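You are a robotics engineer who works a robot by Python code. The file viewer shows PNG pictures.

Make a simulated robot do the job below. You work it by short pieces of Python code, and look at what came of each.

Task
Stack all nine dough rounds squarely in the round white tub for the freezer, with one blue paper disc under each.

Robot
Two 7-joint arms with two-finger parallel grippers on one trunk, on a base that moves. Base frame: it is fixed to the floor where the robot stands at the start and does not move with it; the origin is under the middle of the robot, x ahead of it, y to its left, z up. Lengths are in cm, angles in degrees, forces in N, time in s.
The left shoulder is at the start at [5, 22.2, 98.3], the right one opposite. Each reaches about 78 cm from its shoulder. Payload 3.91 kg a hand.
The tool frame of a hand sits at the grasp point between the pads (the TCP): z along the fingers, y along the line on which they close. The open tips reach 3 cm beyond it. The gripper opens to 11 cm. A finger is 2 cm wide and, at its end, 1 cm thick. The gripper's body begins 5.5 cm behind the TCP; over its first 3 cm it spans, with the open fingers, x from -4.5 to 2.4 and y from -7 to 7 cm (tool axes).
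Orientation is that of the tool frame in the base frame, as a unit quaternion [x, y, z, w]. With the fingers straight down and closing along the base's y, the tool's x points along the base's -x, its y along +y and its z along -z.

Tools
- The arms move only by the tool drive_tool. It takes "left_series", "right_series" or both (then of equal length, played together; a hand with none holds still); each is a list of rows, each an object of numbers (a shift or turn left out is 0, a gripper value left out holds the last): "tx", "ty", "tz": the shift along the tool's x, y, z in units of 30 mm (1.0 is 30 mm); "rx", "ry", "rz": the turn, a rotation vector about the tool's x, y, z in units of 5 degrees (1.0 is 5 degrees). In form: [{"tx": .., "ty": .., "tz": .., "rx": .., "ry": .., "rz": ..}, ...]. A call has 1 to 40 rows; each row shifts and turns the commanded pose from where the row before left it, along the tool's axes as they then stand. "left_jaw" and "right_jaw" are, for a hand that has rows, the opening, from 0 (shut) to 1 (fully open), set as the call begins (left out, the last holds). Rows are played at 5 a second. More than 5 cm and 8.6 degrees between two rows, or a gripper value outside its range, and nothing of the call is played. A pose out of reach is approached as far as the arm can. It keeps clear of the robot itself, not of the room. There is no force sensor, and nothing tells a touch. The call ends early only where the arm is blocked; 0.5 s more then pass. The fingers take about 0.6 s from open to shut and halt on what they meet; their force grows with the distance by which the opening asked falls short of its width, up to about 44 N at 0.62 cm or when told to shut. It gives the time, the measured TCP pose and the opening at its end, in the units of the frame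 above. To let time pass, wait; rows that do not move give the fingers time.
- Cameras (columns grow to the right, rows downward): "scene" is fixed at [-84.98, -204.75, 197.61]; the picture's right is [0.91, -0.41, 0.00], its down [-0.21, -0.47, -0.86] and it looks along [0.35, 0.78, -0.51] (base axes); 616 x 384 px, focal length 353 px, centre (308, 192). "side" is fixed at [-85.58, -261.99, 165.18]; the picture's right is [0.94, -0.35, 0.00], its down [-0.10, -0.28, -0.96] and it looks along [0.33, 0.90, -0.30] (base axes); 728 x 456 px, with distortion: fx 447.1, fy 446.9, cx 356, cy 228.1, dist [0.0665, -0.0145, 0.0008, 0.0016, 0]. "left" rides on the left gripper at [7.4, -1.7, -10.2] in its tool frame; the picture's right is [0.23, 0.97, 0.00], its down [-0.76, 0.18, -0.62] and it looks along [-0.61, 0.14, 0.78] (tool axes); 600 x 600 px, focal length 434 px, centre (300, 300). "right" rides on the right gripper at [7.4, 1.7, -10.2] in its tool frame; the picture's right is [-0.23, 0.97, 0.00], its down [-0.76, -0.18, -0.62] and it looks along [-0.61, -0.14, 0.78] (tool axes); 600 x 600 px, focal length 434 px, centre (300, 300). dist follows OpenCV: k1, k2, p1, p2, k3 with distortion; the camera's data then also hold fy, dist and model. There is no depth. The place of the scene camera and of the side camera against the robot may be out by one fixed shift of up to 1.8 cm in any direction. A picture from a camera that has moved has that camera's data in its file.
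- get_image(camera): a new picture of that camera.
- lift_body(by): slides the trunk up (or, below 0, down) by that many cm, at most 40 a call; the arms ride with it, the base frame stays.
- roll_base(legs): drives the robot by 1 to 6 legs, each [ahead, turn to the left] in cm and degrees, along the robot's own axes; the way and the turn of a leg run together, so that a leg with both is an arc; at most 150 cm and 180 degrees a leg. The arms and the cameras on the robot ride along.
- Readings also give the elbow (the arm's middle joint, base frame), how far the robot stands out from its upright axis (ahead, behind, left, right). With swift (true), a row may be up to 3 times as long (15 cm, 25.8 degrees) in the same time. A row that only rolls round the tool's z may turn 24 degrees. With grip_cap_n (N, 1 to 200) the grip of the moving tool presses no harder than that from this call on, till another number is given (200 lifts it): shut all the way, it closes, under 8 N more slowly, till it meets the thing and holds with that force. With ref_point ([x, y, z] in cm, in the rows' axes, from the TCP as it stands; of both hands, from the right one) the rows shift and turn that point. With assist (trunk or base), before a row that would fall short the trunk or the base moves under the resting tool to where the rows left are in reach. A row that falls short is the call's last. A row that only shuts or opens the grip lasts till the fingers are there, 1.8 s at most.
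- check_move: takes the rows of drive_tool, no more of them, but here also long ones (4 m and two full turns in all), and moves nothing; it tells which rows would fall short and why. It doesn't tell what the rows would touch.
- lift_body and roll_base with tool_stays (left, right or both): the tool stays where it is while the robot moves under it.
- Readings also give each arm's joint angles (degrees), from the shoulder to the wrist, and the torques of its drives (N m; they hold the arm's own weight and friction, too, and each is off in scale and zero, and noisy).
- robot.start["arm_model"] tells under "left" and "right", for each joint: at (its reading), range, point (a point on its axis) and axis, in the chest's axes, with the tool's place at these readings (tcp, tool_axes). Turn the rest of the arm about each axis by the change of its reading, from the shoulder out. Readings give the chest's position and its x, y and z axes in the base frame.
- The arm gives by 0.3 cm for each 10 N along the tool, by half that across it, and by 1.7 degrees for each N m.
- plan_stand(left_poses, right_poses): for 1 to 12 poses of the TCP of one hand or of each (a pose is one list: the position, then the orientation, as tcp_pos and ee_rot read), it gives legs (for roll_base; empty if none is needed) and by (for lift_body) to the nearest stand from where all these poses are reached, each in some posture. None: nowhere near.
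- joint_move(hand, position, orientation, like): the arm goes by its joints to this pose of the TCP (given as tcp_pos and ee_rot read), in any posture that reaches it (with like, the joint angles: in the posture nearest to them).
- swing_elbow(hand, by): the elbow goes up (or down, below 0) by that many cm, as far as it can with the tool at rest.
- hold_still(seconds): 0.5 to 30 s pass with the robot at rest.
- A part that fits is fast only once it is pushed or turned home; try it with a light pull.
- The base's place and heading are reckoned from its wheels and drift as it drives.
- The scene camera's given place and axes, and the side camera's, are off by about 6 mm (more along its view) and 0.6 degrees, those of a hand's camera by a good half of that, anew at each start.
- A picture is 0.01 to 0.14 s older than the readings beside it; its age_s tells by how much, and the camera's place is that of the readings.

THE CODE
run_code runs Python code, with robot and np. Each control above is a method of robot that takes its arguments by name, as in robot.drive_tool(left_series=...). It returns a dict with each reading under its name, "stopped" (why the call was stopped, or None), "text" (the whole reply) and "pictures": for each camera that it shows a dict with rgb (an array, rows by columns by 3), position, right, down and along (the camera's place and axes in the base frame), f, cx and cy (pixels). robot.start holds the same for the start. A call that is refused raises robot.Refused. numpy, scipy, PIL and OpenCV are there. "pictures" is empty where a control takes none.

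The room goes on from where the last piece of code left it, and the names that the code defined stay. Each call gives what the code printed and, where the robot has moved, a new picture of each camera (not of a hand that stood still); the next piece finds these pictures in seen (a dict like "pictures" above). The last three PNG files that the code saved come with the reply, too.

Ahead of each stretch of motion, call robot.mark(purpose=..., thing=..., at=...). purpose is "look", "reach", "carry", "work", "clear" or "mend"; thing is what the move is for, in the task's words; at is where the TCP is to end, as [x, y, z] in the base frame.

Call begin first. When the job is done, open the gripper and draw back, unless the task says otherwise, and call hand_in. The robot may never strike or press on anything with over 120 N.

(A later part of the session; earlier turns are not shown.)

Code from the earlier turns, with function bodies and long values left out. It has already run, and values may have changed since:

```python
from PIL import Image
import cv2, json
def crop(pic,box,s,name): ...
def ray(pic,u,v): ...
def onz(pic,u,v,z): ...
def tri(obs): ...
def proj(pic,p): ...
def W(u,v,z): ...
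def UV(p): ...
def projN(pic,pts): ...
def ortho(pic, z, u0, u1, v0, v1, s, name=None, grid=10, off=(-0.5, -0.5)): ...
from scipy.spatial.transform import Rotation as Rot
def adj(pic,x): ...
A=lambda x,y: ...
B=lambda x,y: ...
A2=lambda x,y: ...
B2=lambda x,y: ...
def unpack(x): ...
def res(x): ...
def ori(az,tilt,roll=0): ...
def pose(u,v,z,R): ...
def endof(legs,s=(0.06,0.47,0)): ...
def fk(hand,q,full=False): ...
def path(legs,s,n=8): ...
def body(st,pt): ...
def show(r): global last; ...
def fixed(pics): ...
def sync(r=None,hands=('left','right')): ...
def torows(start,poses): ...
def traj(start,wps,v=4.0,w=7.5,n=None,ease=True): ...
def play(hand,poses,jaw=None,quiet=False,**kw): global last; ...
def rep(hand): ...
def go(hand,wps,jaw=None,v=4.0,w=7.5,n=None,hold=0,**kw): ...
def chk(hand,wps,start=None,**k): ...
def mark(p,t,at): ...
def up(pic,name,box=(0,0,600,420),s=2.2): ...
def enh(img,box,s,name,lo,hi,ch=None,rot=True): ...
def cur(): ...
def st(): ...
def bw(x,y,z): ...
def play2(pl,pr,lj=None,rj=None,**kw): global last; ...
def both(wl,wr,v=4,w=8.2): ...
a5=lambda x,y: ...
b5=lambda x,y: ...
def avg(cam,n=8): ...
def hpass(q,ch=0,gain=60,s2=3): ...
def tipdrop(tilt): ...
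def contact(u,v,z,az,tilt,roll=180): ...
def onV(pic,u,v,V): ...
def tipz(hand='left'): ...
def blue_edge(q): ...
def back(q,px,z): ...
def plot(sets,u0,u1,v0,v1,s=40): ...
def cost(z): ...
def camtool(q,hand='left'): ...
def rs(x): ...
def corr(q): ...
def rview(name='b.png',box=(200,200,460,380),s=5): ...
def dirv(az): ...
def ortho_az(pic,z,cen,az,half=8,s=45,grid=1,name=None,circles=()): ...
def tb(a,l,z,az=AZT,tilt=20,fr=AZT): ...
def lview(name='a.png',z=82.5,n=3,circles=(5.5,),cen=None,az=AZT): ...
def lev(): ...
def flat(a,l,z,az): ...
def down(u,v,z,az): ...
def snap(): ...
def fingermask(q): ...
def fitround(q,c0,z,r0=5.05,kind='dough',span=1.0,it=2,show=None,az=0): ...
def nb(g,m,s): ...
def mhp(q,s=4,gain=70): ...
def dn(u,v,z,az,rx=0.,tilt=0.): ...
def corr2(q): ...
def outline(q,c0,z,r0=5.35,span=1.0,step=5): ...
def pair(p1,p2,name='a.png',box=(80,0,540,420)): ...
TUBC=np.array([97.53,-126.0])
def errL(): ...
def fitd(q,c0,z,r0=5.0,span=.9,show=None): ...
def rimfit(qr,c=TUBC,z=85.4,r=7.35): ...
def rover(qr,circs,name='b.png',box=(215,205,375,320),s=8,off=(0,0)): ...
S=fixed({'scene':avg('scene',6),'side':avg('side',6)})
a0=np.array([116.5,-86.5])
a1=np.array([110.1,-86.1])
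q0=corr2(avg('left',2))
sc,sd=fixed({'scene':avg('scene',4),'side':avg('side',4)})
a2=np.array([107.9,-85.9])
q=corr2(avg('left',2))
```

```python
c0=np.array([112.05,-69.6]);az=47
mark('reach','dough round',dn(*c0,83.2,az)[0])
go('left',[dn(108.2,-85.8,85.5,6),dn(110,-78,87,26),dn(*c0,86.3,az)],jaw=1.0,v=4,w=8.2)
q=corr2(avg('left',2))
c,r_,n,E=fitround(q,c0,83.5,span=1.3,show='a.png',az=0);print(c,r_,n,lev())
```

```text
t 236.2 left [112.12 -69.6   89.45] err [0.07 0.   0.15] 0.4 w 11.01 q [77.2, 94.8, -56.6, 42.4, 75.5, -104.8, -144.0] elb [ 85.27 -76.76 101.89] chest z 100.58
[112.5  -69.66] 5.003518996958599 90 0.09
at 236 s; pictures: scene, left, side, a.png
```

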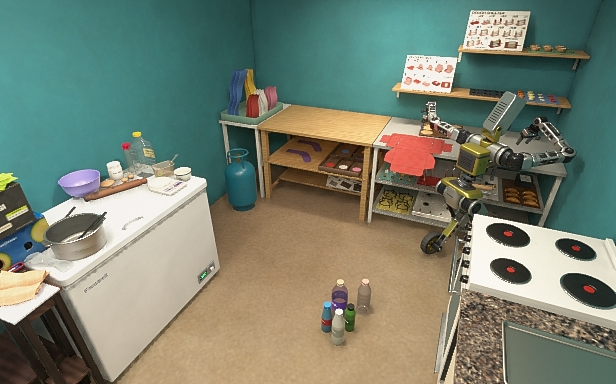

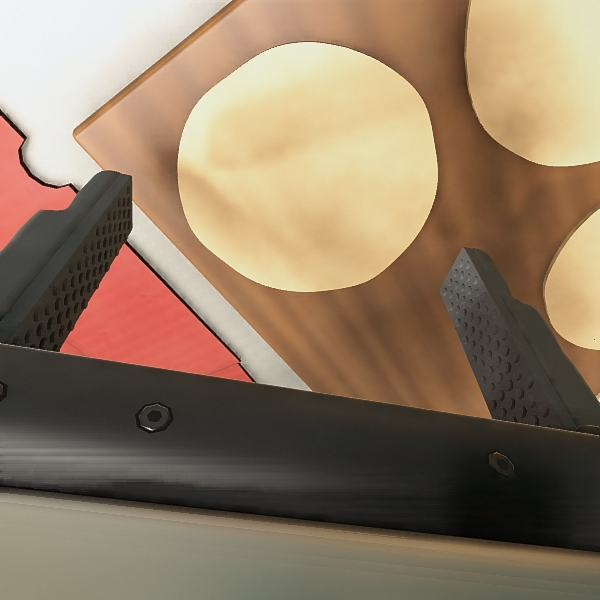

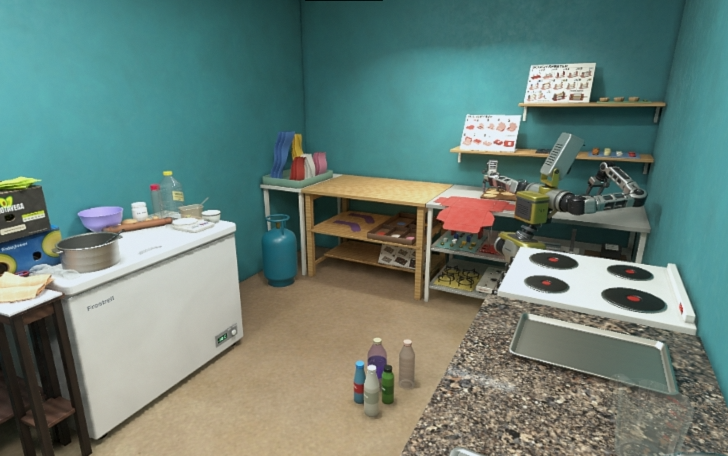

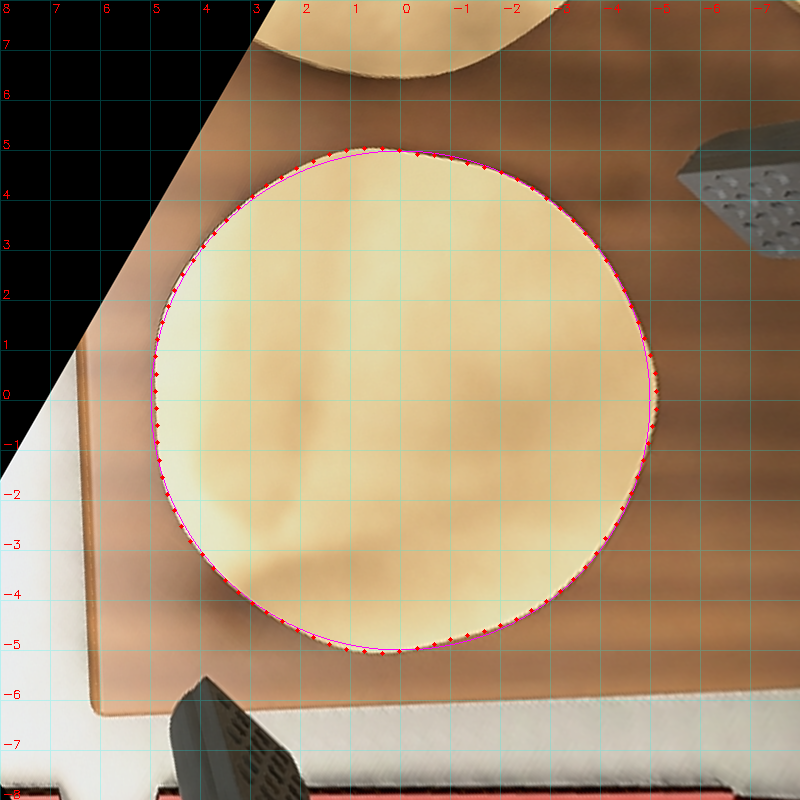

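```python
def held(kind,q=None):
    q=q or avg('left',1);a=q['f32'][200:300,285:325].reshape(-1,3).mean(0);print('between pads',a.round());return q
h=c-np.array([.12,-.1])
g=dn(*h,83.2,az)
go('left',[dn(*h,84.3,az),g],v=1.6);print(lev())
go('left',[g],jaw=0.62,quiet=True)
go('left',[g],jaw=0.18,hold=1)
Image.fromarray(held('dough')['rgb']).save('a.png')
```

```text
t 236.9 left [112.37 -69.61  86.54] err [-0.01 -0.05  0.34] 0.2 w 11.01 q [74.0, 96.2, -64.7, 43.3, 84.4, -97.8, -143.0] elb [ 84.71 -76.56 101.47] chest z 100.59
-0.08
t 239.4 left [112.35 -69.76  86.32] err [-0.03 -0.2   0.12] 0.3 w 1.99 q [73.9, 96.4, -64.9, 44.0, 84.7, -97.6, -142.7] elb [ 84.38 -76.57 101.98] chest z 100.58
between pads [219. 198. 152.]
at 239 s; pictures: scene, left, side, a.png
```

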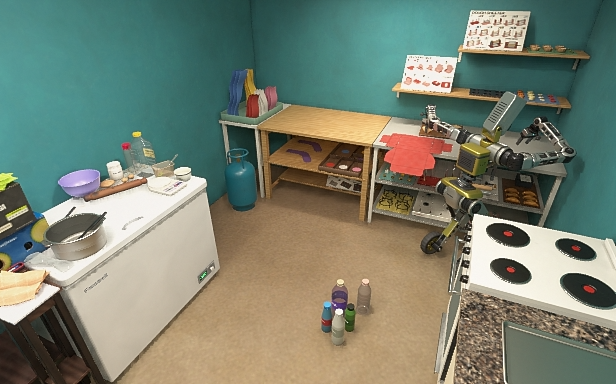

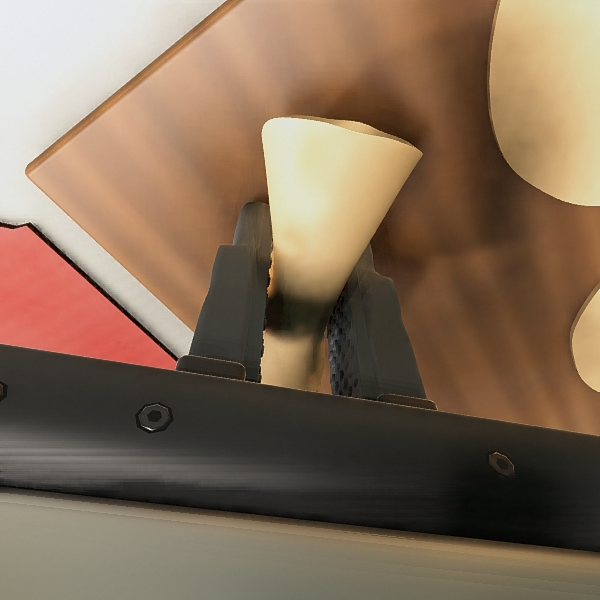

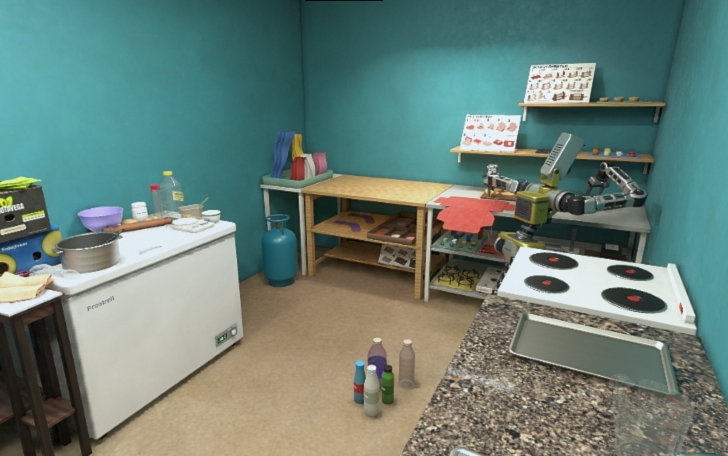

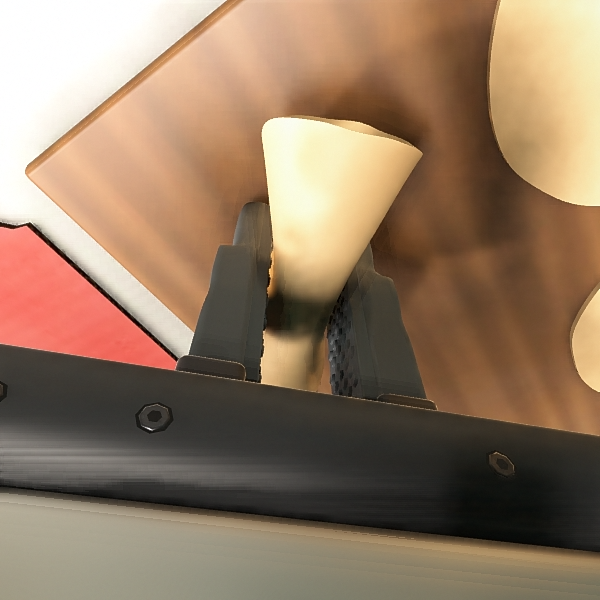

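```python
tg=TUBC+np.array([-.1,.15])
mark('carry','dough round',dn(*tg,84.6,100)[0])
go('left',[dn(*h,85,47),dn(111,-74,88,50),dn(99.2,-120.5,88.4,94),dn(*tg,86.3,100)],v=3.4)
p1=corr2(avg('left',1))
qr=avg('right',2)
def rmark(qr,pts,name='b.png',box=(215,160,375,320),s=6):
    im=Image.fromarray(qr['rgb']).crop(box);im=np.array(im.resize((im.width*s,im.height*s),Image.LANCZOS))
    for P in pts:
        a,b=proj(qr,P);cv2.circle(im,(int((a-box[0])*s),int((b+1.2-box[1])*s)),3,(255,0,0),-1)
    Image.fromarray(im).rotate(180).save(name)
R=Rot.from_quat(last['left_ee_rot']);P=np.array(last['left_tcp_pos'])
rmark(qr,[P+R.apply([x,0,z]) for x in(-5,0,5) for z in(-1.3,1,3)])
```

```text
t 243.9 left [  97.3  -125.99   89.39] err [-0.13 -0.14  0.09] 0.5 w 2.0 q [91.4, 48.3, -77.1, 94.1, 92.0, -104.1, 8.8] elb [ 95.05 -98.11 101.23] chest z 100.36
at 244 s; pictures: scene, left, side, b.png
```

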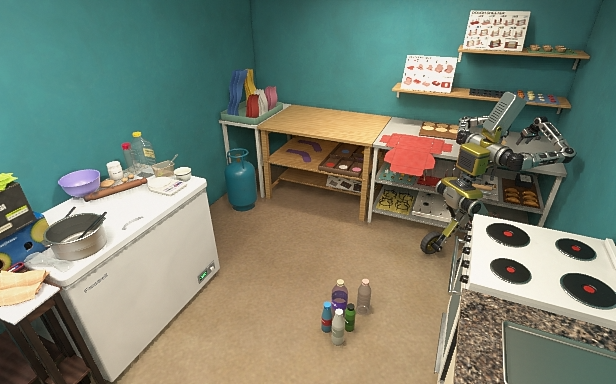

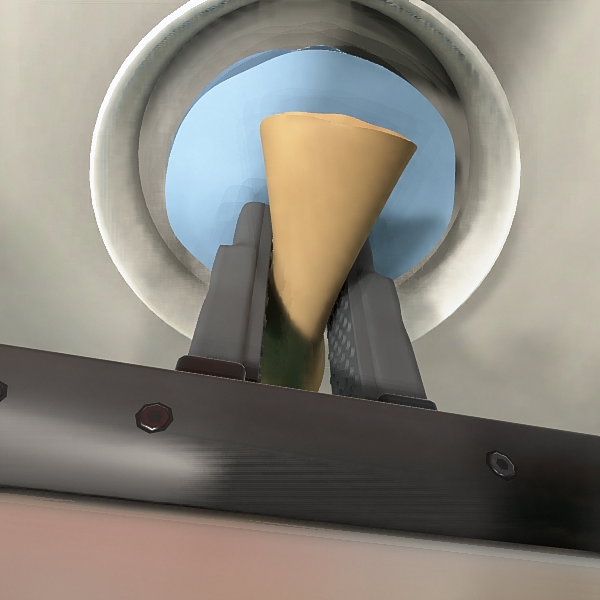

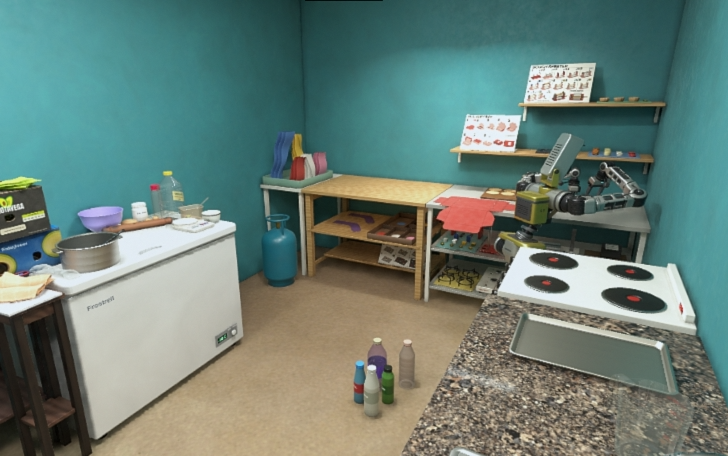

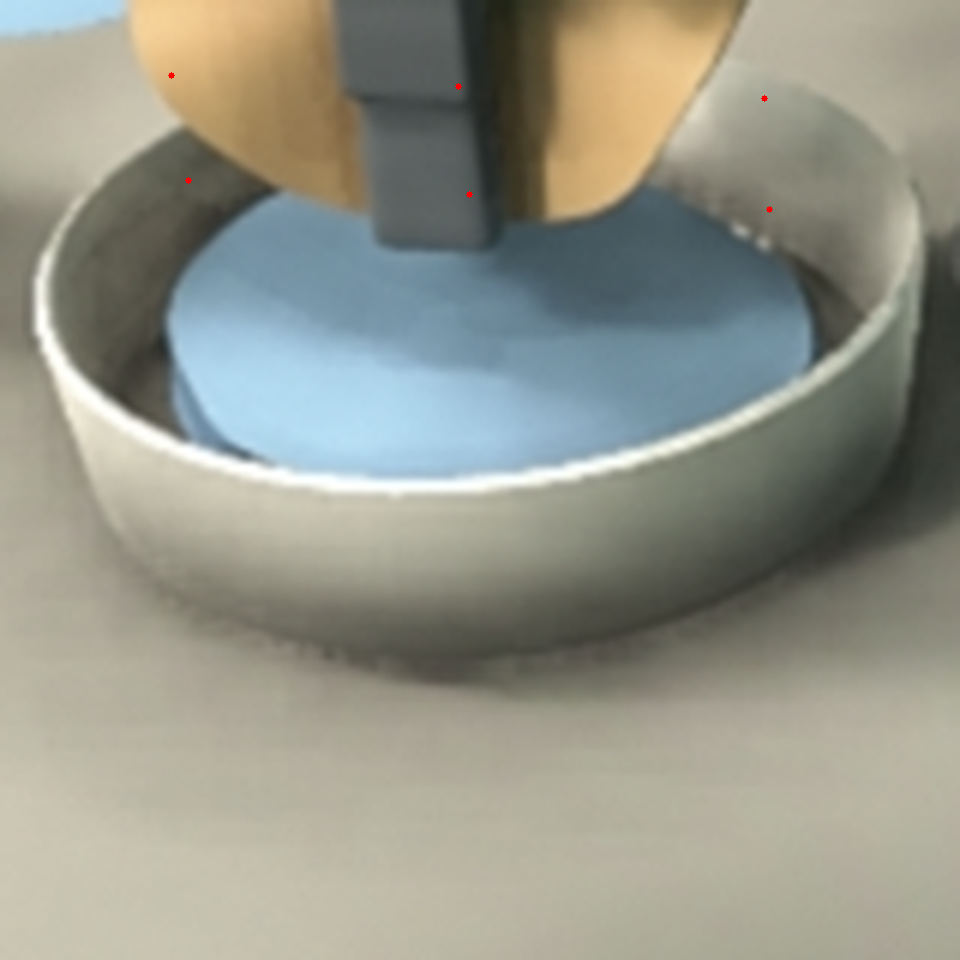

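```python
g=dn(*(TUBC+np.array([-.08,.25])),84.4,100)
go('left',[g],v=1.5,quiet=True)
go('left',[g],jaw=0.9,hold=1)
q=corr2(avg('left',2))
for z in(83.3,83.7): print(z,fitd(q,TUBC,z,show='a.png')[:3])
qr=avg('right',4)
def rstack(zs,c=TUBC,r=5.0,name='b.png'):
    qr=avg('right',4);cols=[(255,255,0),(255,0,255),(0,255,0)]
    rover(qr,[(TUBC,7.35,85.4,(255,0,0))]+[(c,r,z,cols[i]) for i,z in enumerate(zs)],name,off=(0,1.3))
rstack((83.1,83.7))
```

```text
t 245.6 left [  97.5  -125.82   87.5 ] err [ 0.05 -0.07  0.1 ] 0.1 w 9.86 q [89.2, 49.2, -77.5, 95.3, 90.7, -102.0, 9.1] elb [ 94.59 -97.76 100.54] chest z 100.36
83.3 (array([  96.89, -125.91]), np.float64(4.913223042189764), 78)
83.7 (array([  96.82, -125.7 ]), np.float64(4.77363197006739), 80)
at 246 s; pictures: scene, left, side, a.png, b.png
```

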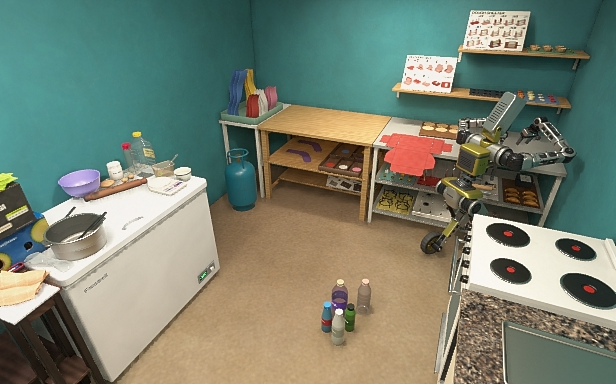

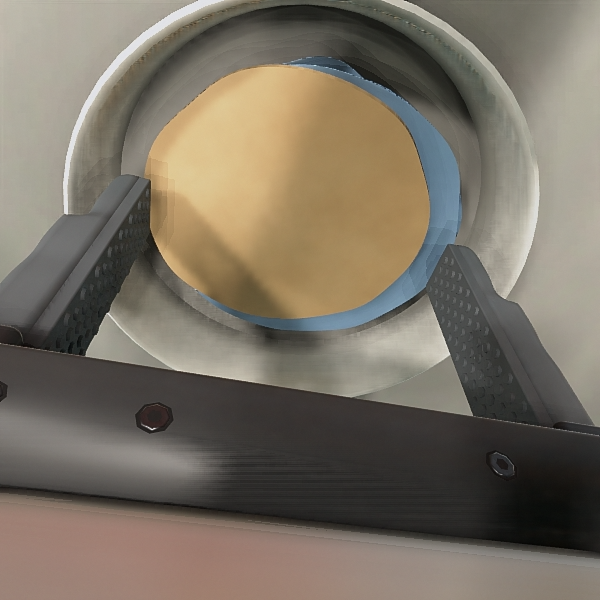

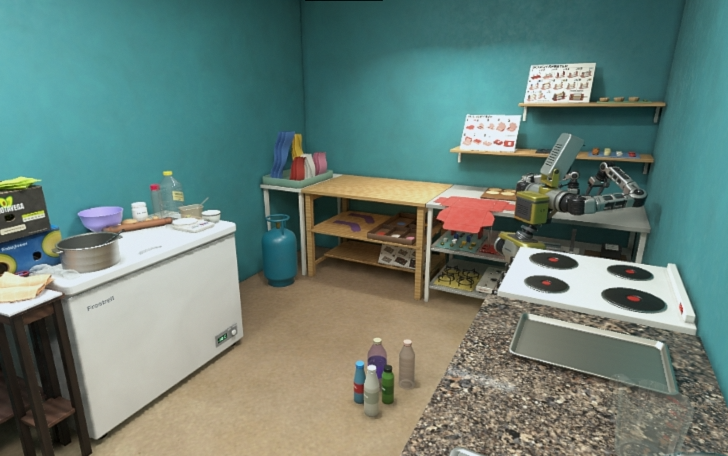

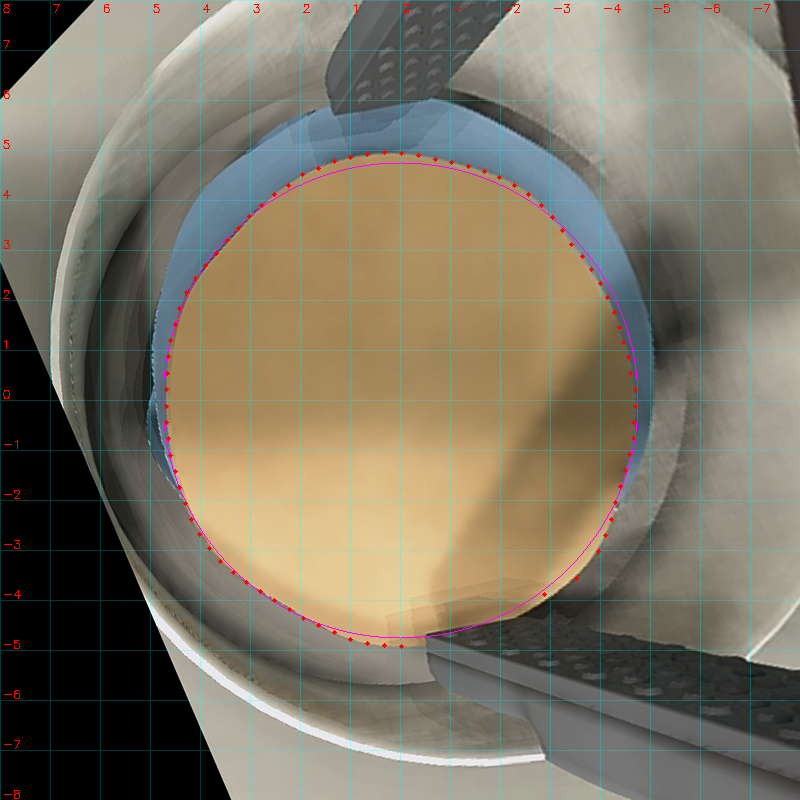

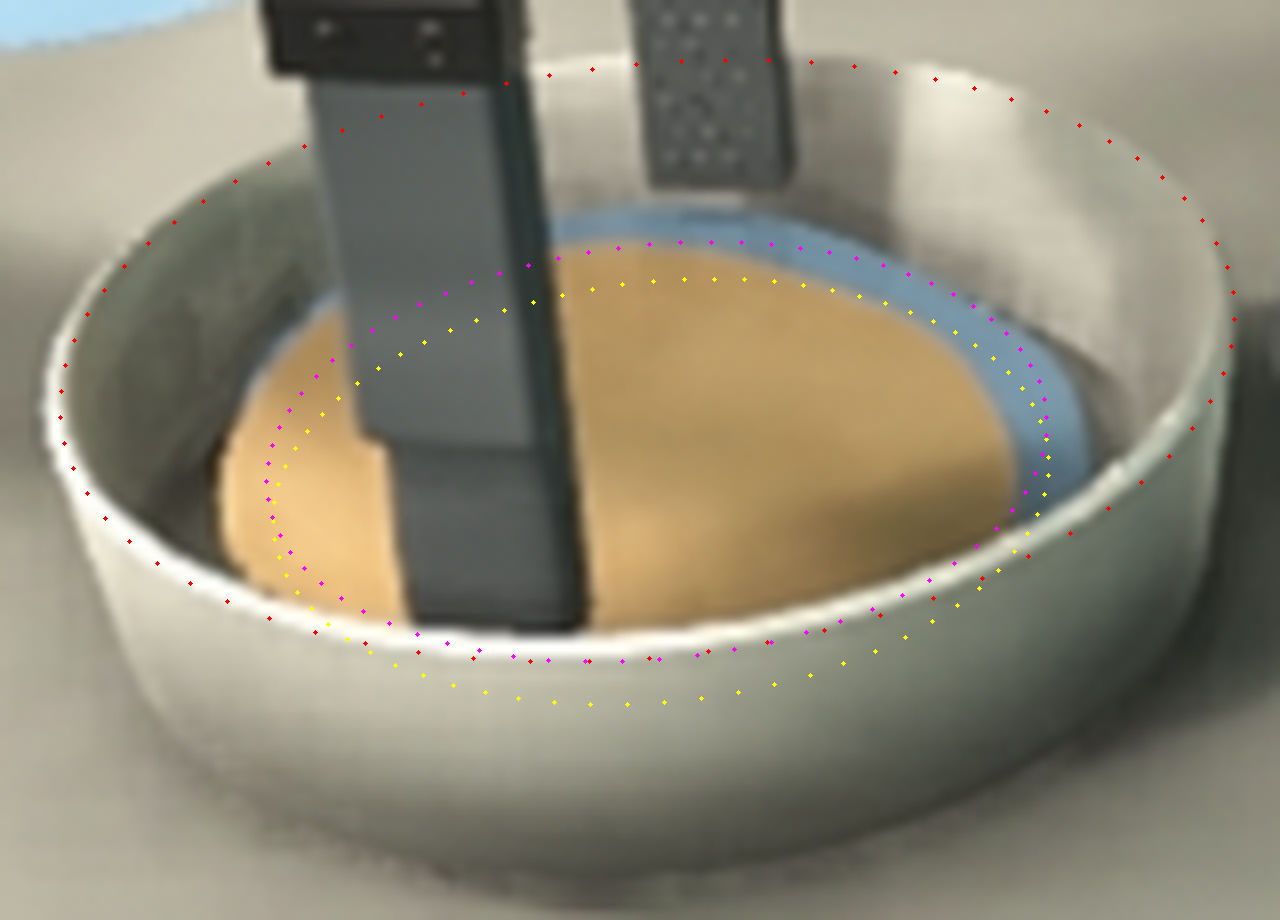

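```python
s0=np.array([97.42,-125.75])
mark('mend','dough round',dn(*(s0+.3*dirv(5)),83.15,95)[0])
go('left',[dn(*s0,84.2,95),dn(*s0,83.75,95)],jaw=1.0,v=.5)
q=corr2(avg('left',4))
ortho_az(q,83.6,TUBC,0,8,55,name='a.png',circles=(5.0,))
```

```text
t 246.4 left [  97.47 -125.76   86.72] err [ 0.05 -0.01 -0.03] 0.2 w 10.96 q [88.4, 49.3, -77.6, 95.5, 90.0, -101.3, 3.8] elb [ 94.94 -97.69 100.12] chest z 100.36
at 246 s; pictures: scene, left, side, a.png
```

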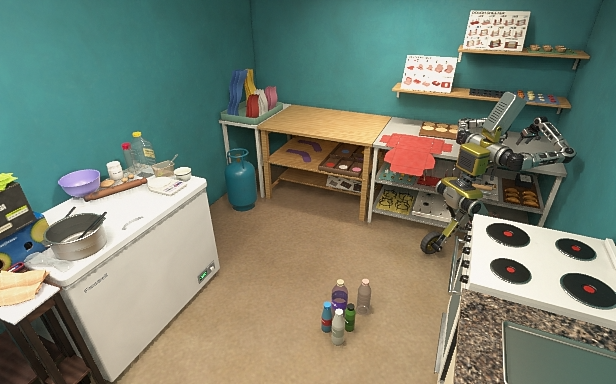

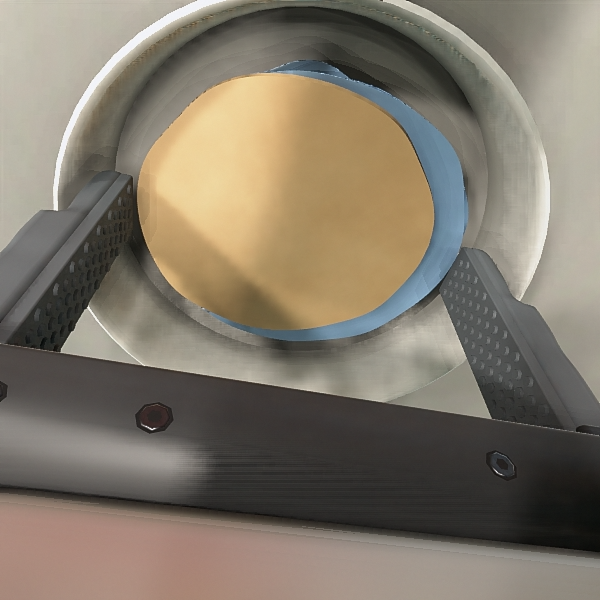

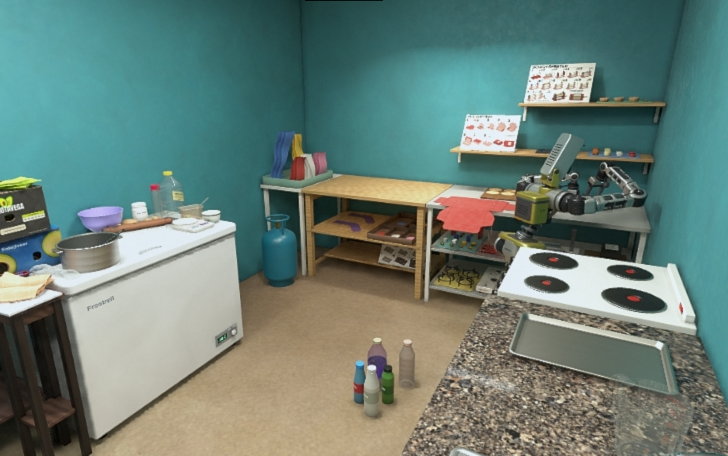

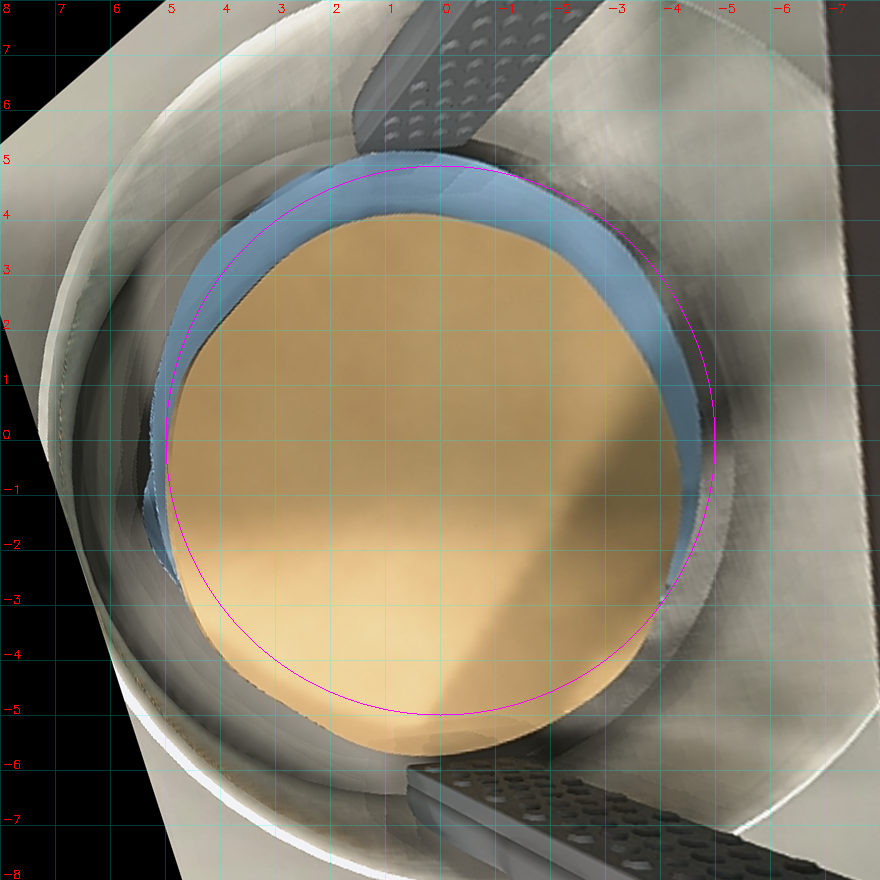

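```python
go('left',[dn(*s0,83.05,95)],v=.5,quiet=True)
s1=s0+.35*dirv(5)
go('left',[dn(*s1,83.05,95)],jaw=0.945,n=2)
q=corr2(avg('left',4))
ortho_az(q,83.4,TUBC,0,8,55,name='a.png',circles=(5.0,))
print(fitd(q,TUBC,83.4)[:3])
rstack((83.1,83.7))
```

```text
t 247.8 left [  97.82 -125.77   86.14] err [ 0.05 -0.05  0.09] 0.2 w 10.38 q [87.6, 49.5, -77.8, 95.0, 89.4, -100.6, 3.1] elb [ 94.91 -97.41  99.86] chest z 100.36
(array([  97.19, -125.82]), np.float64(4.810715403394718), 82)
at 248 s; pictures: scene, left, side, a.png, b.png
```

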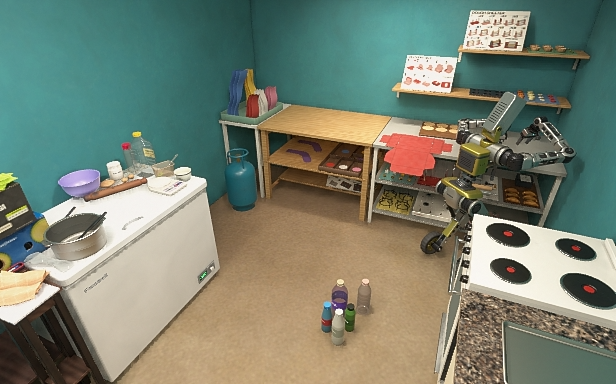

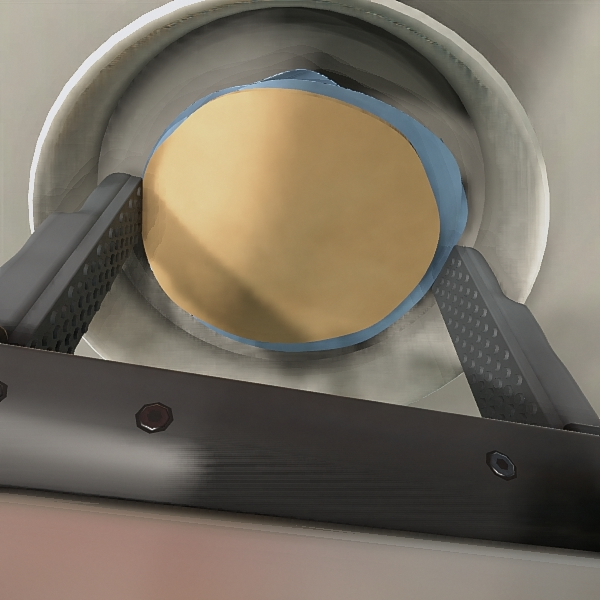

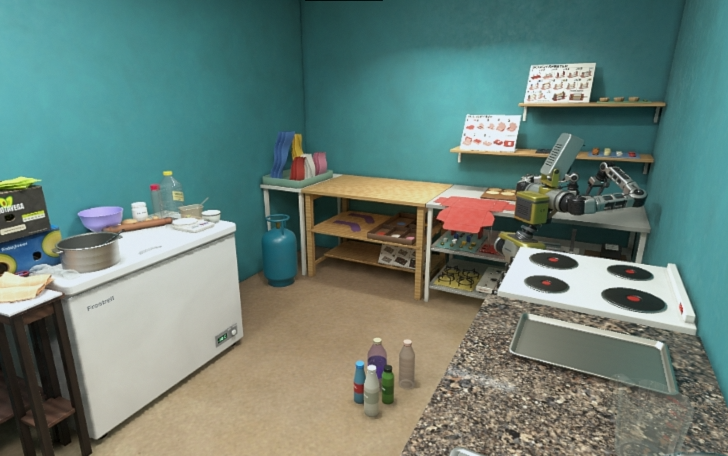

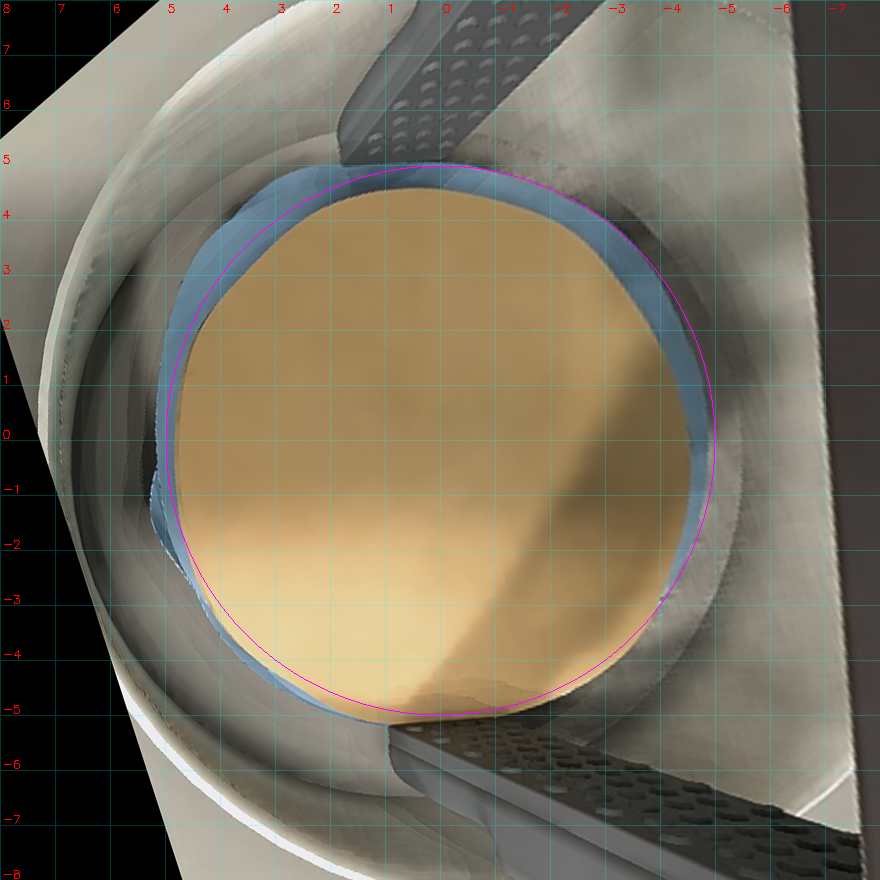

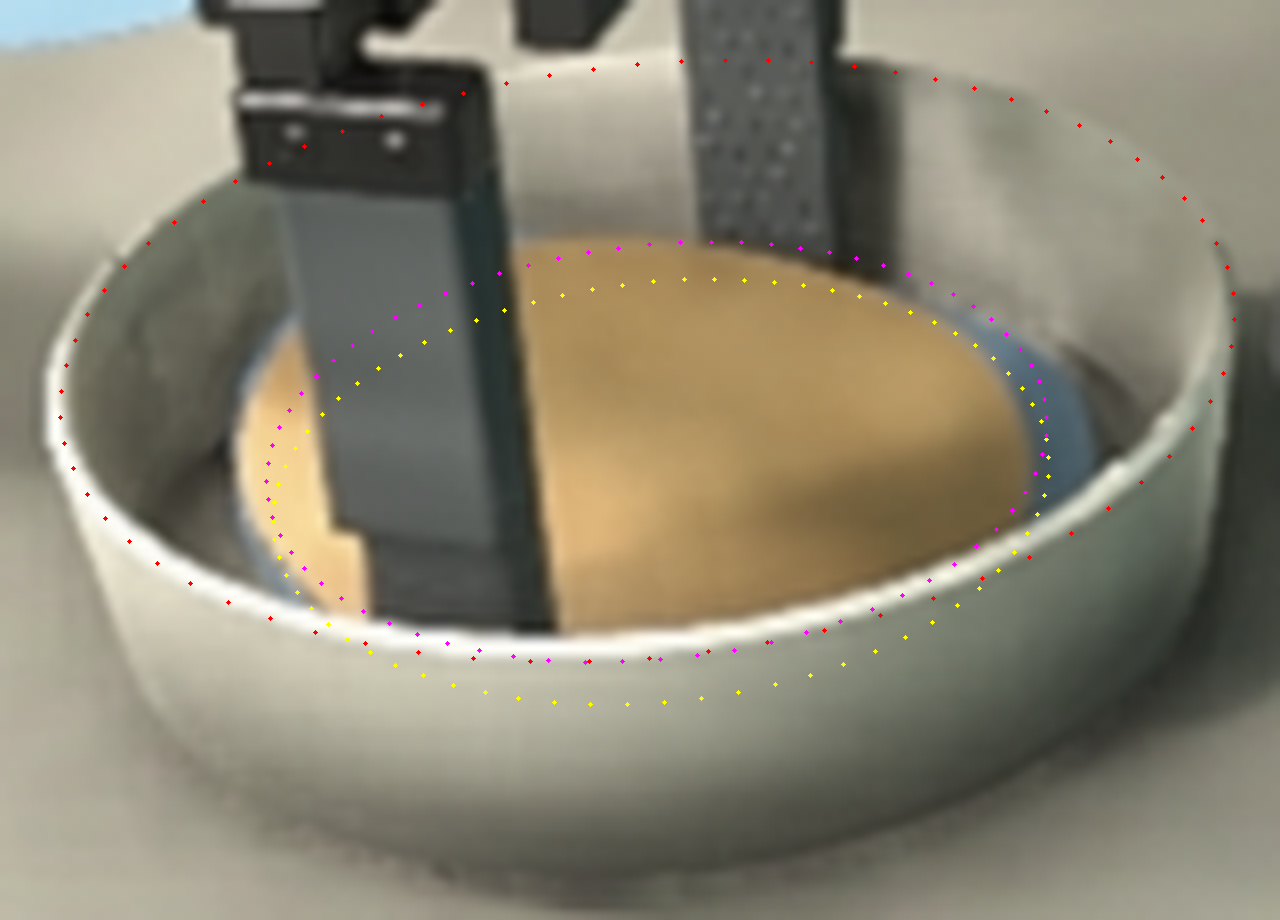

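```python
p=dn(96.5,-109.9,84.5,85)
mark('reach','blue paper disc',dn(98,-109.9,81.85,80)[0])
go('left',[dn(s1[0]-.1,s1[1],84.5,95),dn(97.6,-125.5,86.8,95),dn(97.2,-120,87.6,92),dn(96.6,-112,86.3,86),p],jaw=0.97,v=3.3)
q=corr2(avg('left',24))
ortho(mhp(q,3),82.1,87,104,-118,-101,60,'a.png',grid=1)
rstack((83.1,83.7))
```

```text
t 249.9 left [  96.64 -110.08   87.56] err [ 0.14 -0.18  0.06] 0.2 w 10.67 q [86.3, 80.2, -73.7, 117.3, 95.5, -101.4, -14.5] elb [ 90.13 -82.39 100.73] chest z 100.62
at 250 s; pictures: scene, left, side, a.png, b.png
```

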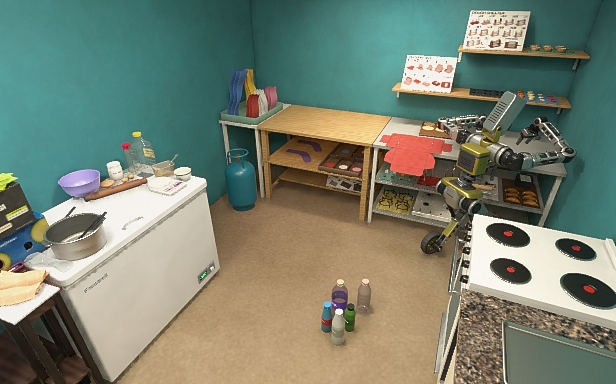

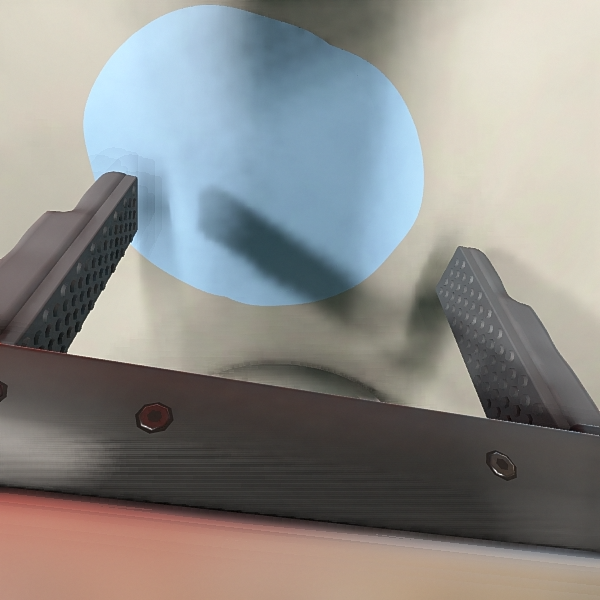

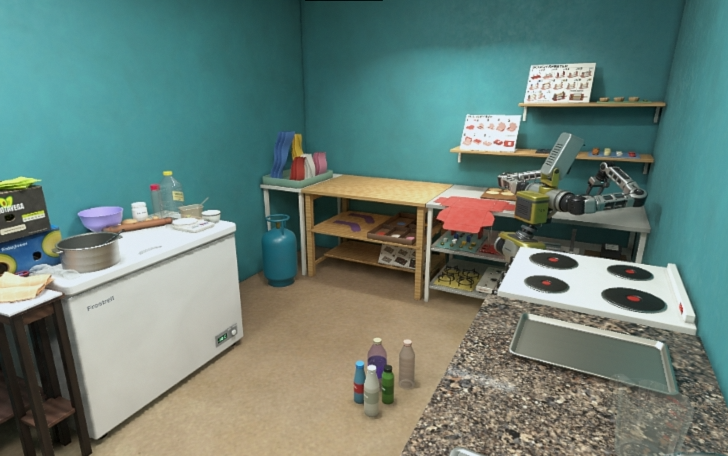

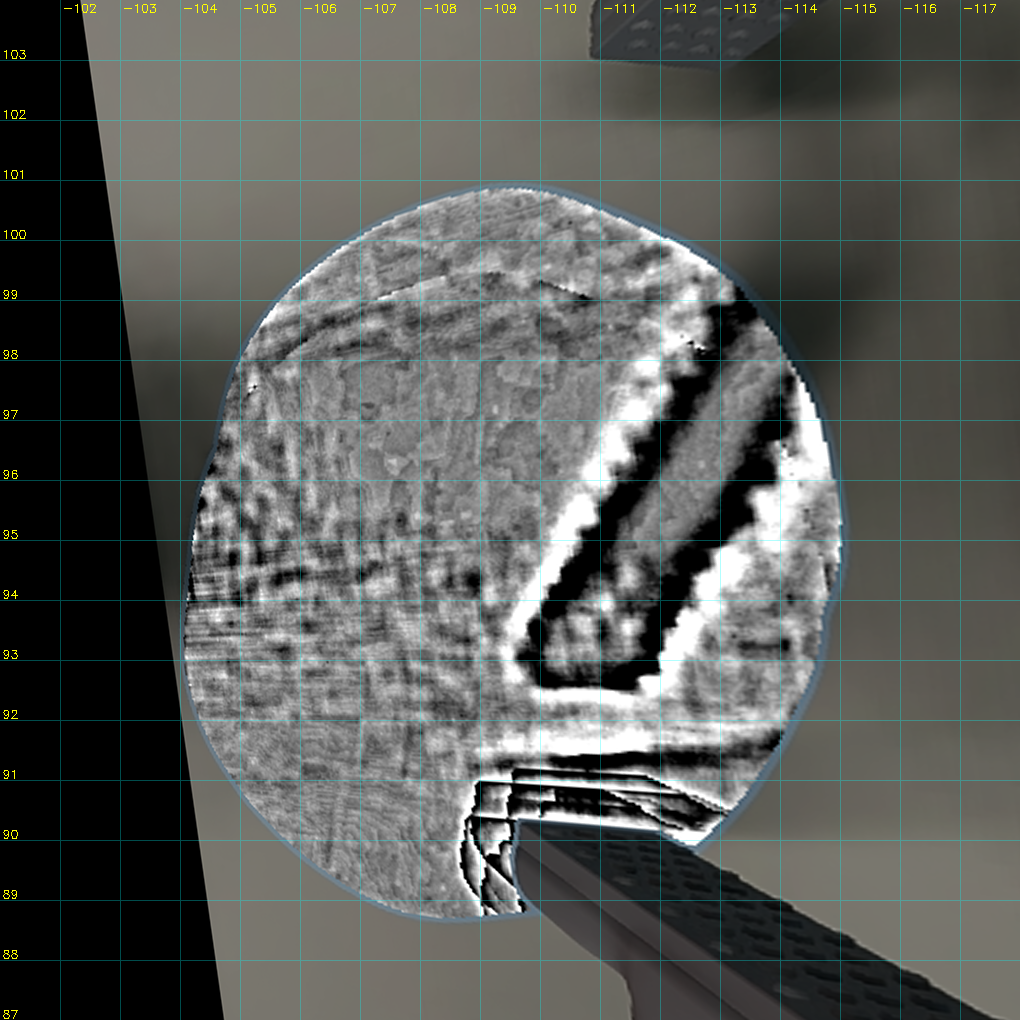

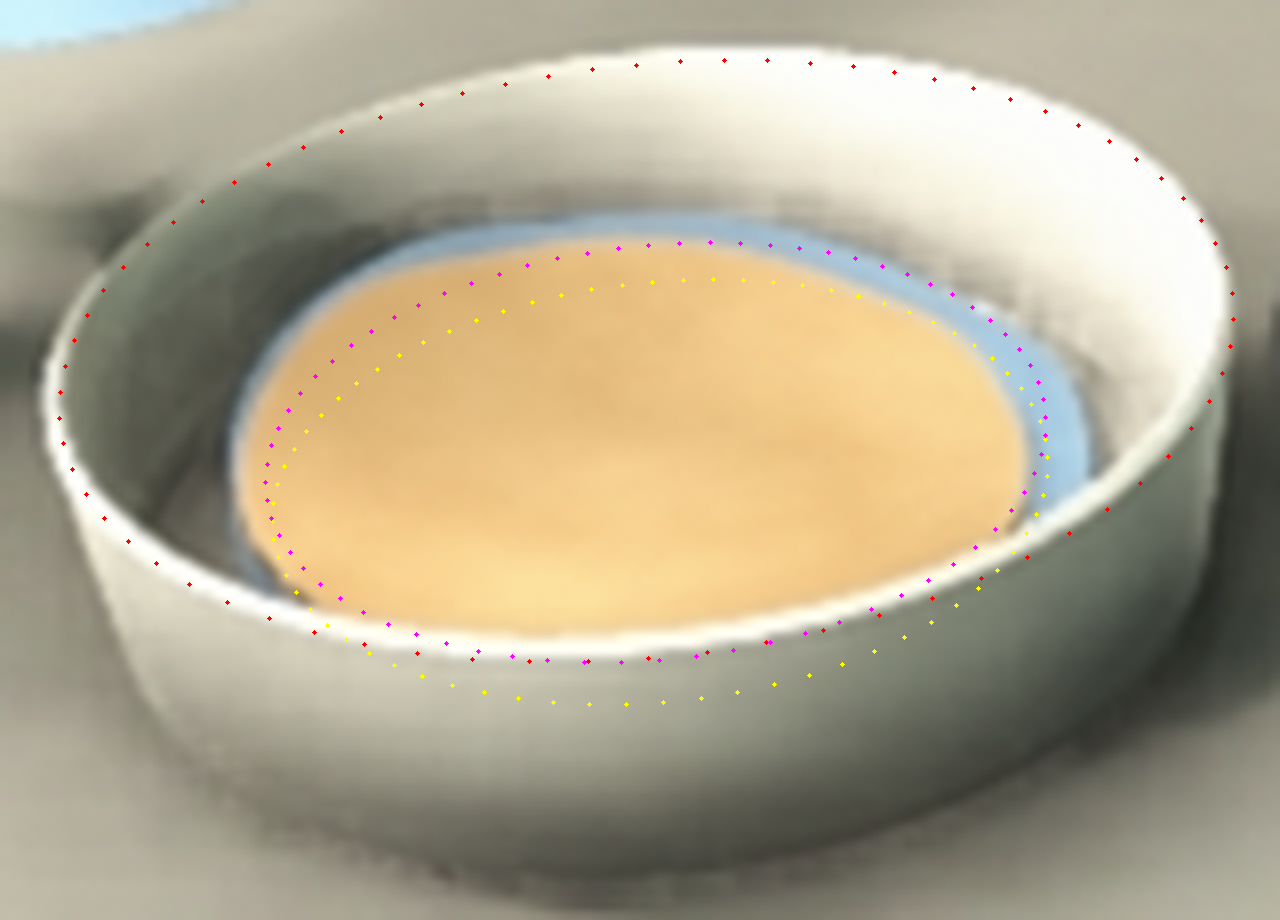

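```python
print([j['range'] for j in robot.start['arm_model']['left']['joints']] if 'joints' in robot.start['arm_model']['left'] else robot.start['arm_model']['left'].keys())
def part(h,az,sg,th=.55,look=None):
    """finger 1 = right finger (sg=+1) or left (sg=-1); both tips are down already"""
    go('left',[dn(*h,81.83,az,sg*th),dn(*h,81.83,az,sg*.2)],jaw=0.68,n=2,quiet=True);print('lev',lev())
    go('left',[dn(*h,81.83,az,sg*.2)],jaw=1.0);print('lev',lev())
h=np.array([98.1,-109.3]);az=90
mark('work','blue paper disc',dn(*h,81.85,az)[0])
go('left',[dn(*h,82.9,az,.45),dn(*h,81.83,az,.45)],jaw=0.32,v=1.2);print(lev())
q=corr2(avg('left',8));ortho(mhp(q,3),82.1,95,103,-115,-103,70,'c.png',grid=1)
```

```text
dict_keys(['at', 'range', 'point', 'axis', 'slides', 'tcp', 'tool_axes'])
t 251.0 left [  98.16 -109.37   85.15] err [ 0.04 -0.07  0.32] 0.3 w 3.48 q [82.9, 81.4, -75.4, 114.9, 92.5, -97.4, -13.5] elb [ 89.83 -81.87 100.64] chest z 100.63
-0.21
at 251 s; pictures: scene, left, side, c.png
```

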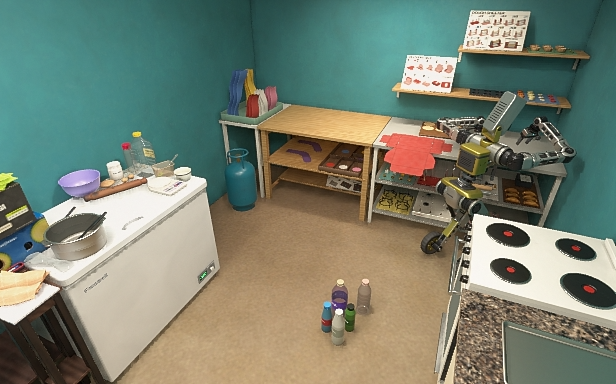

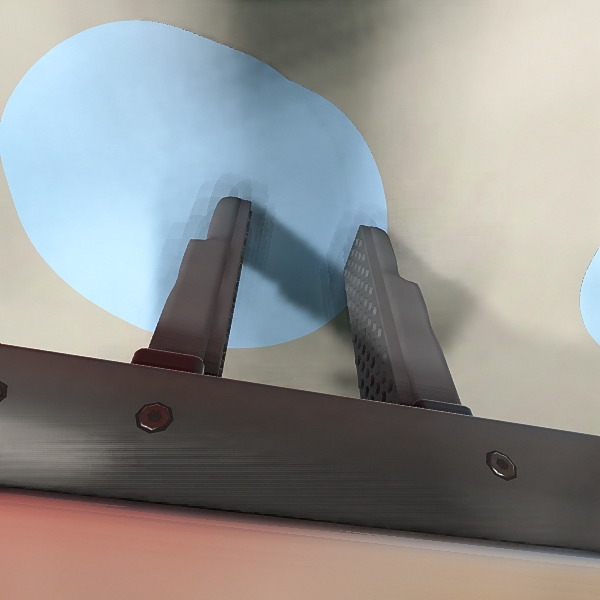

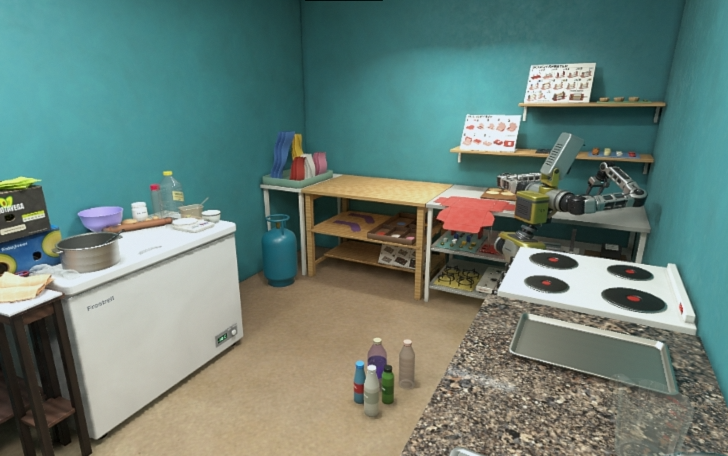

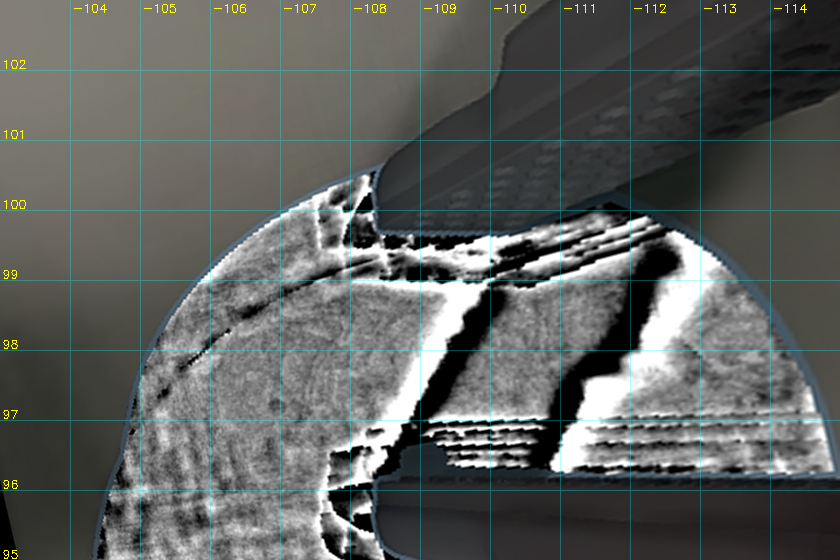

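```python
print(robot.start['arm_model']['left']['range'])
go('left',[dn(*h,81.83,az,.65)],quiet=True);print(lev())
part(h,az,+1,.6)
q=corr2(avg('left',6));ortho(mhp(q,3),82.1,84,108,-117,-101,35,'b.png',grid=1)
c0=np.array([90.4,-109.4])
chk('left',[dn(97.6,-109.3,83.5,86),dn(94,-109.4,84.5,45),dn(*c0,84.3,0),dn(*c0,81.9,0)],v=3,w=8.3)
```

```text
[[-66.0, 170.0], [-23.0, 147.0], [-147.0, 147.0], [2.0, 144.0], [-164.0, 164.0], [-115.0, 115.0], [-172.0, 172.0]]
-0.77
lev -0.26
t 252.6 left [  98.21 -109.38   85.13] err [ 0.1  -0.08  0.3 ] 0.4 w 10.99 q [82.9, 81.3, -75.3, 114.8, 92.6, -97.4, -13.3] elb [ 90.02 -82.05 100.46] chest z 100.62
lev -0.26
every row is in reach
at 253 s; pictures: scene, left, side, b.png
```

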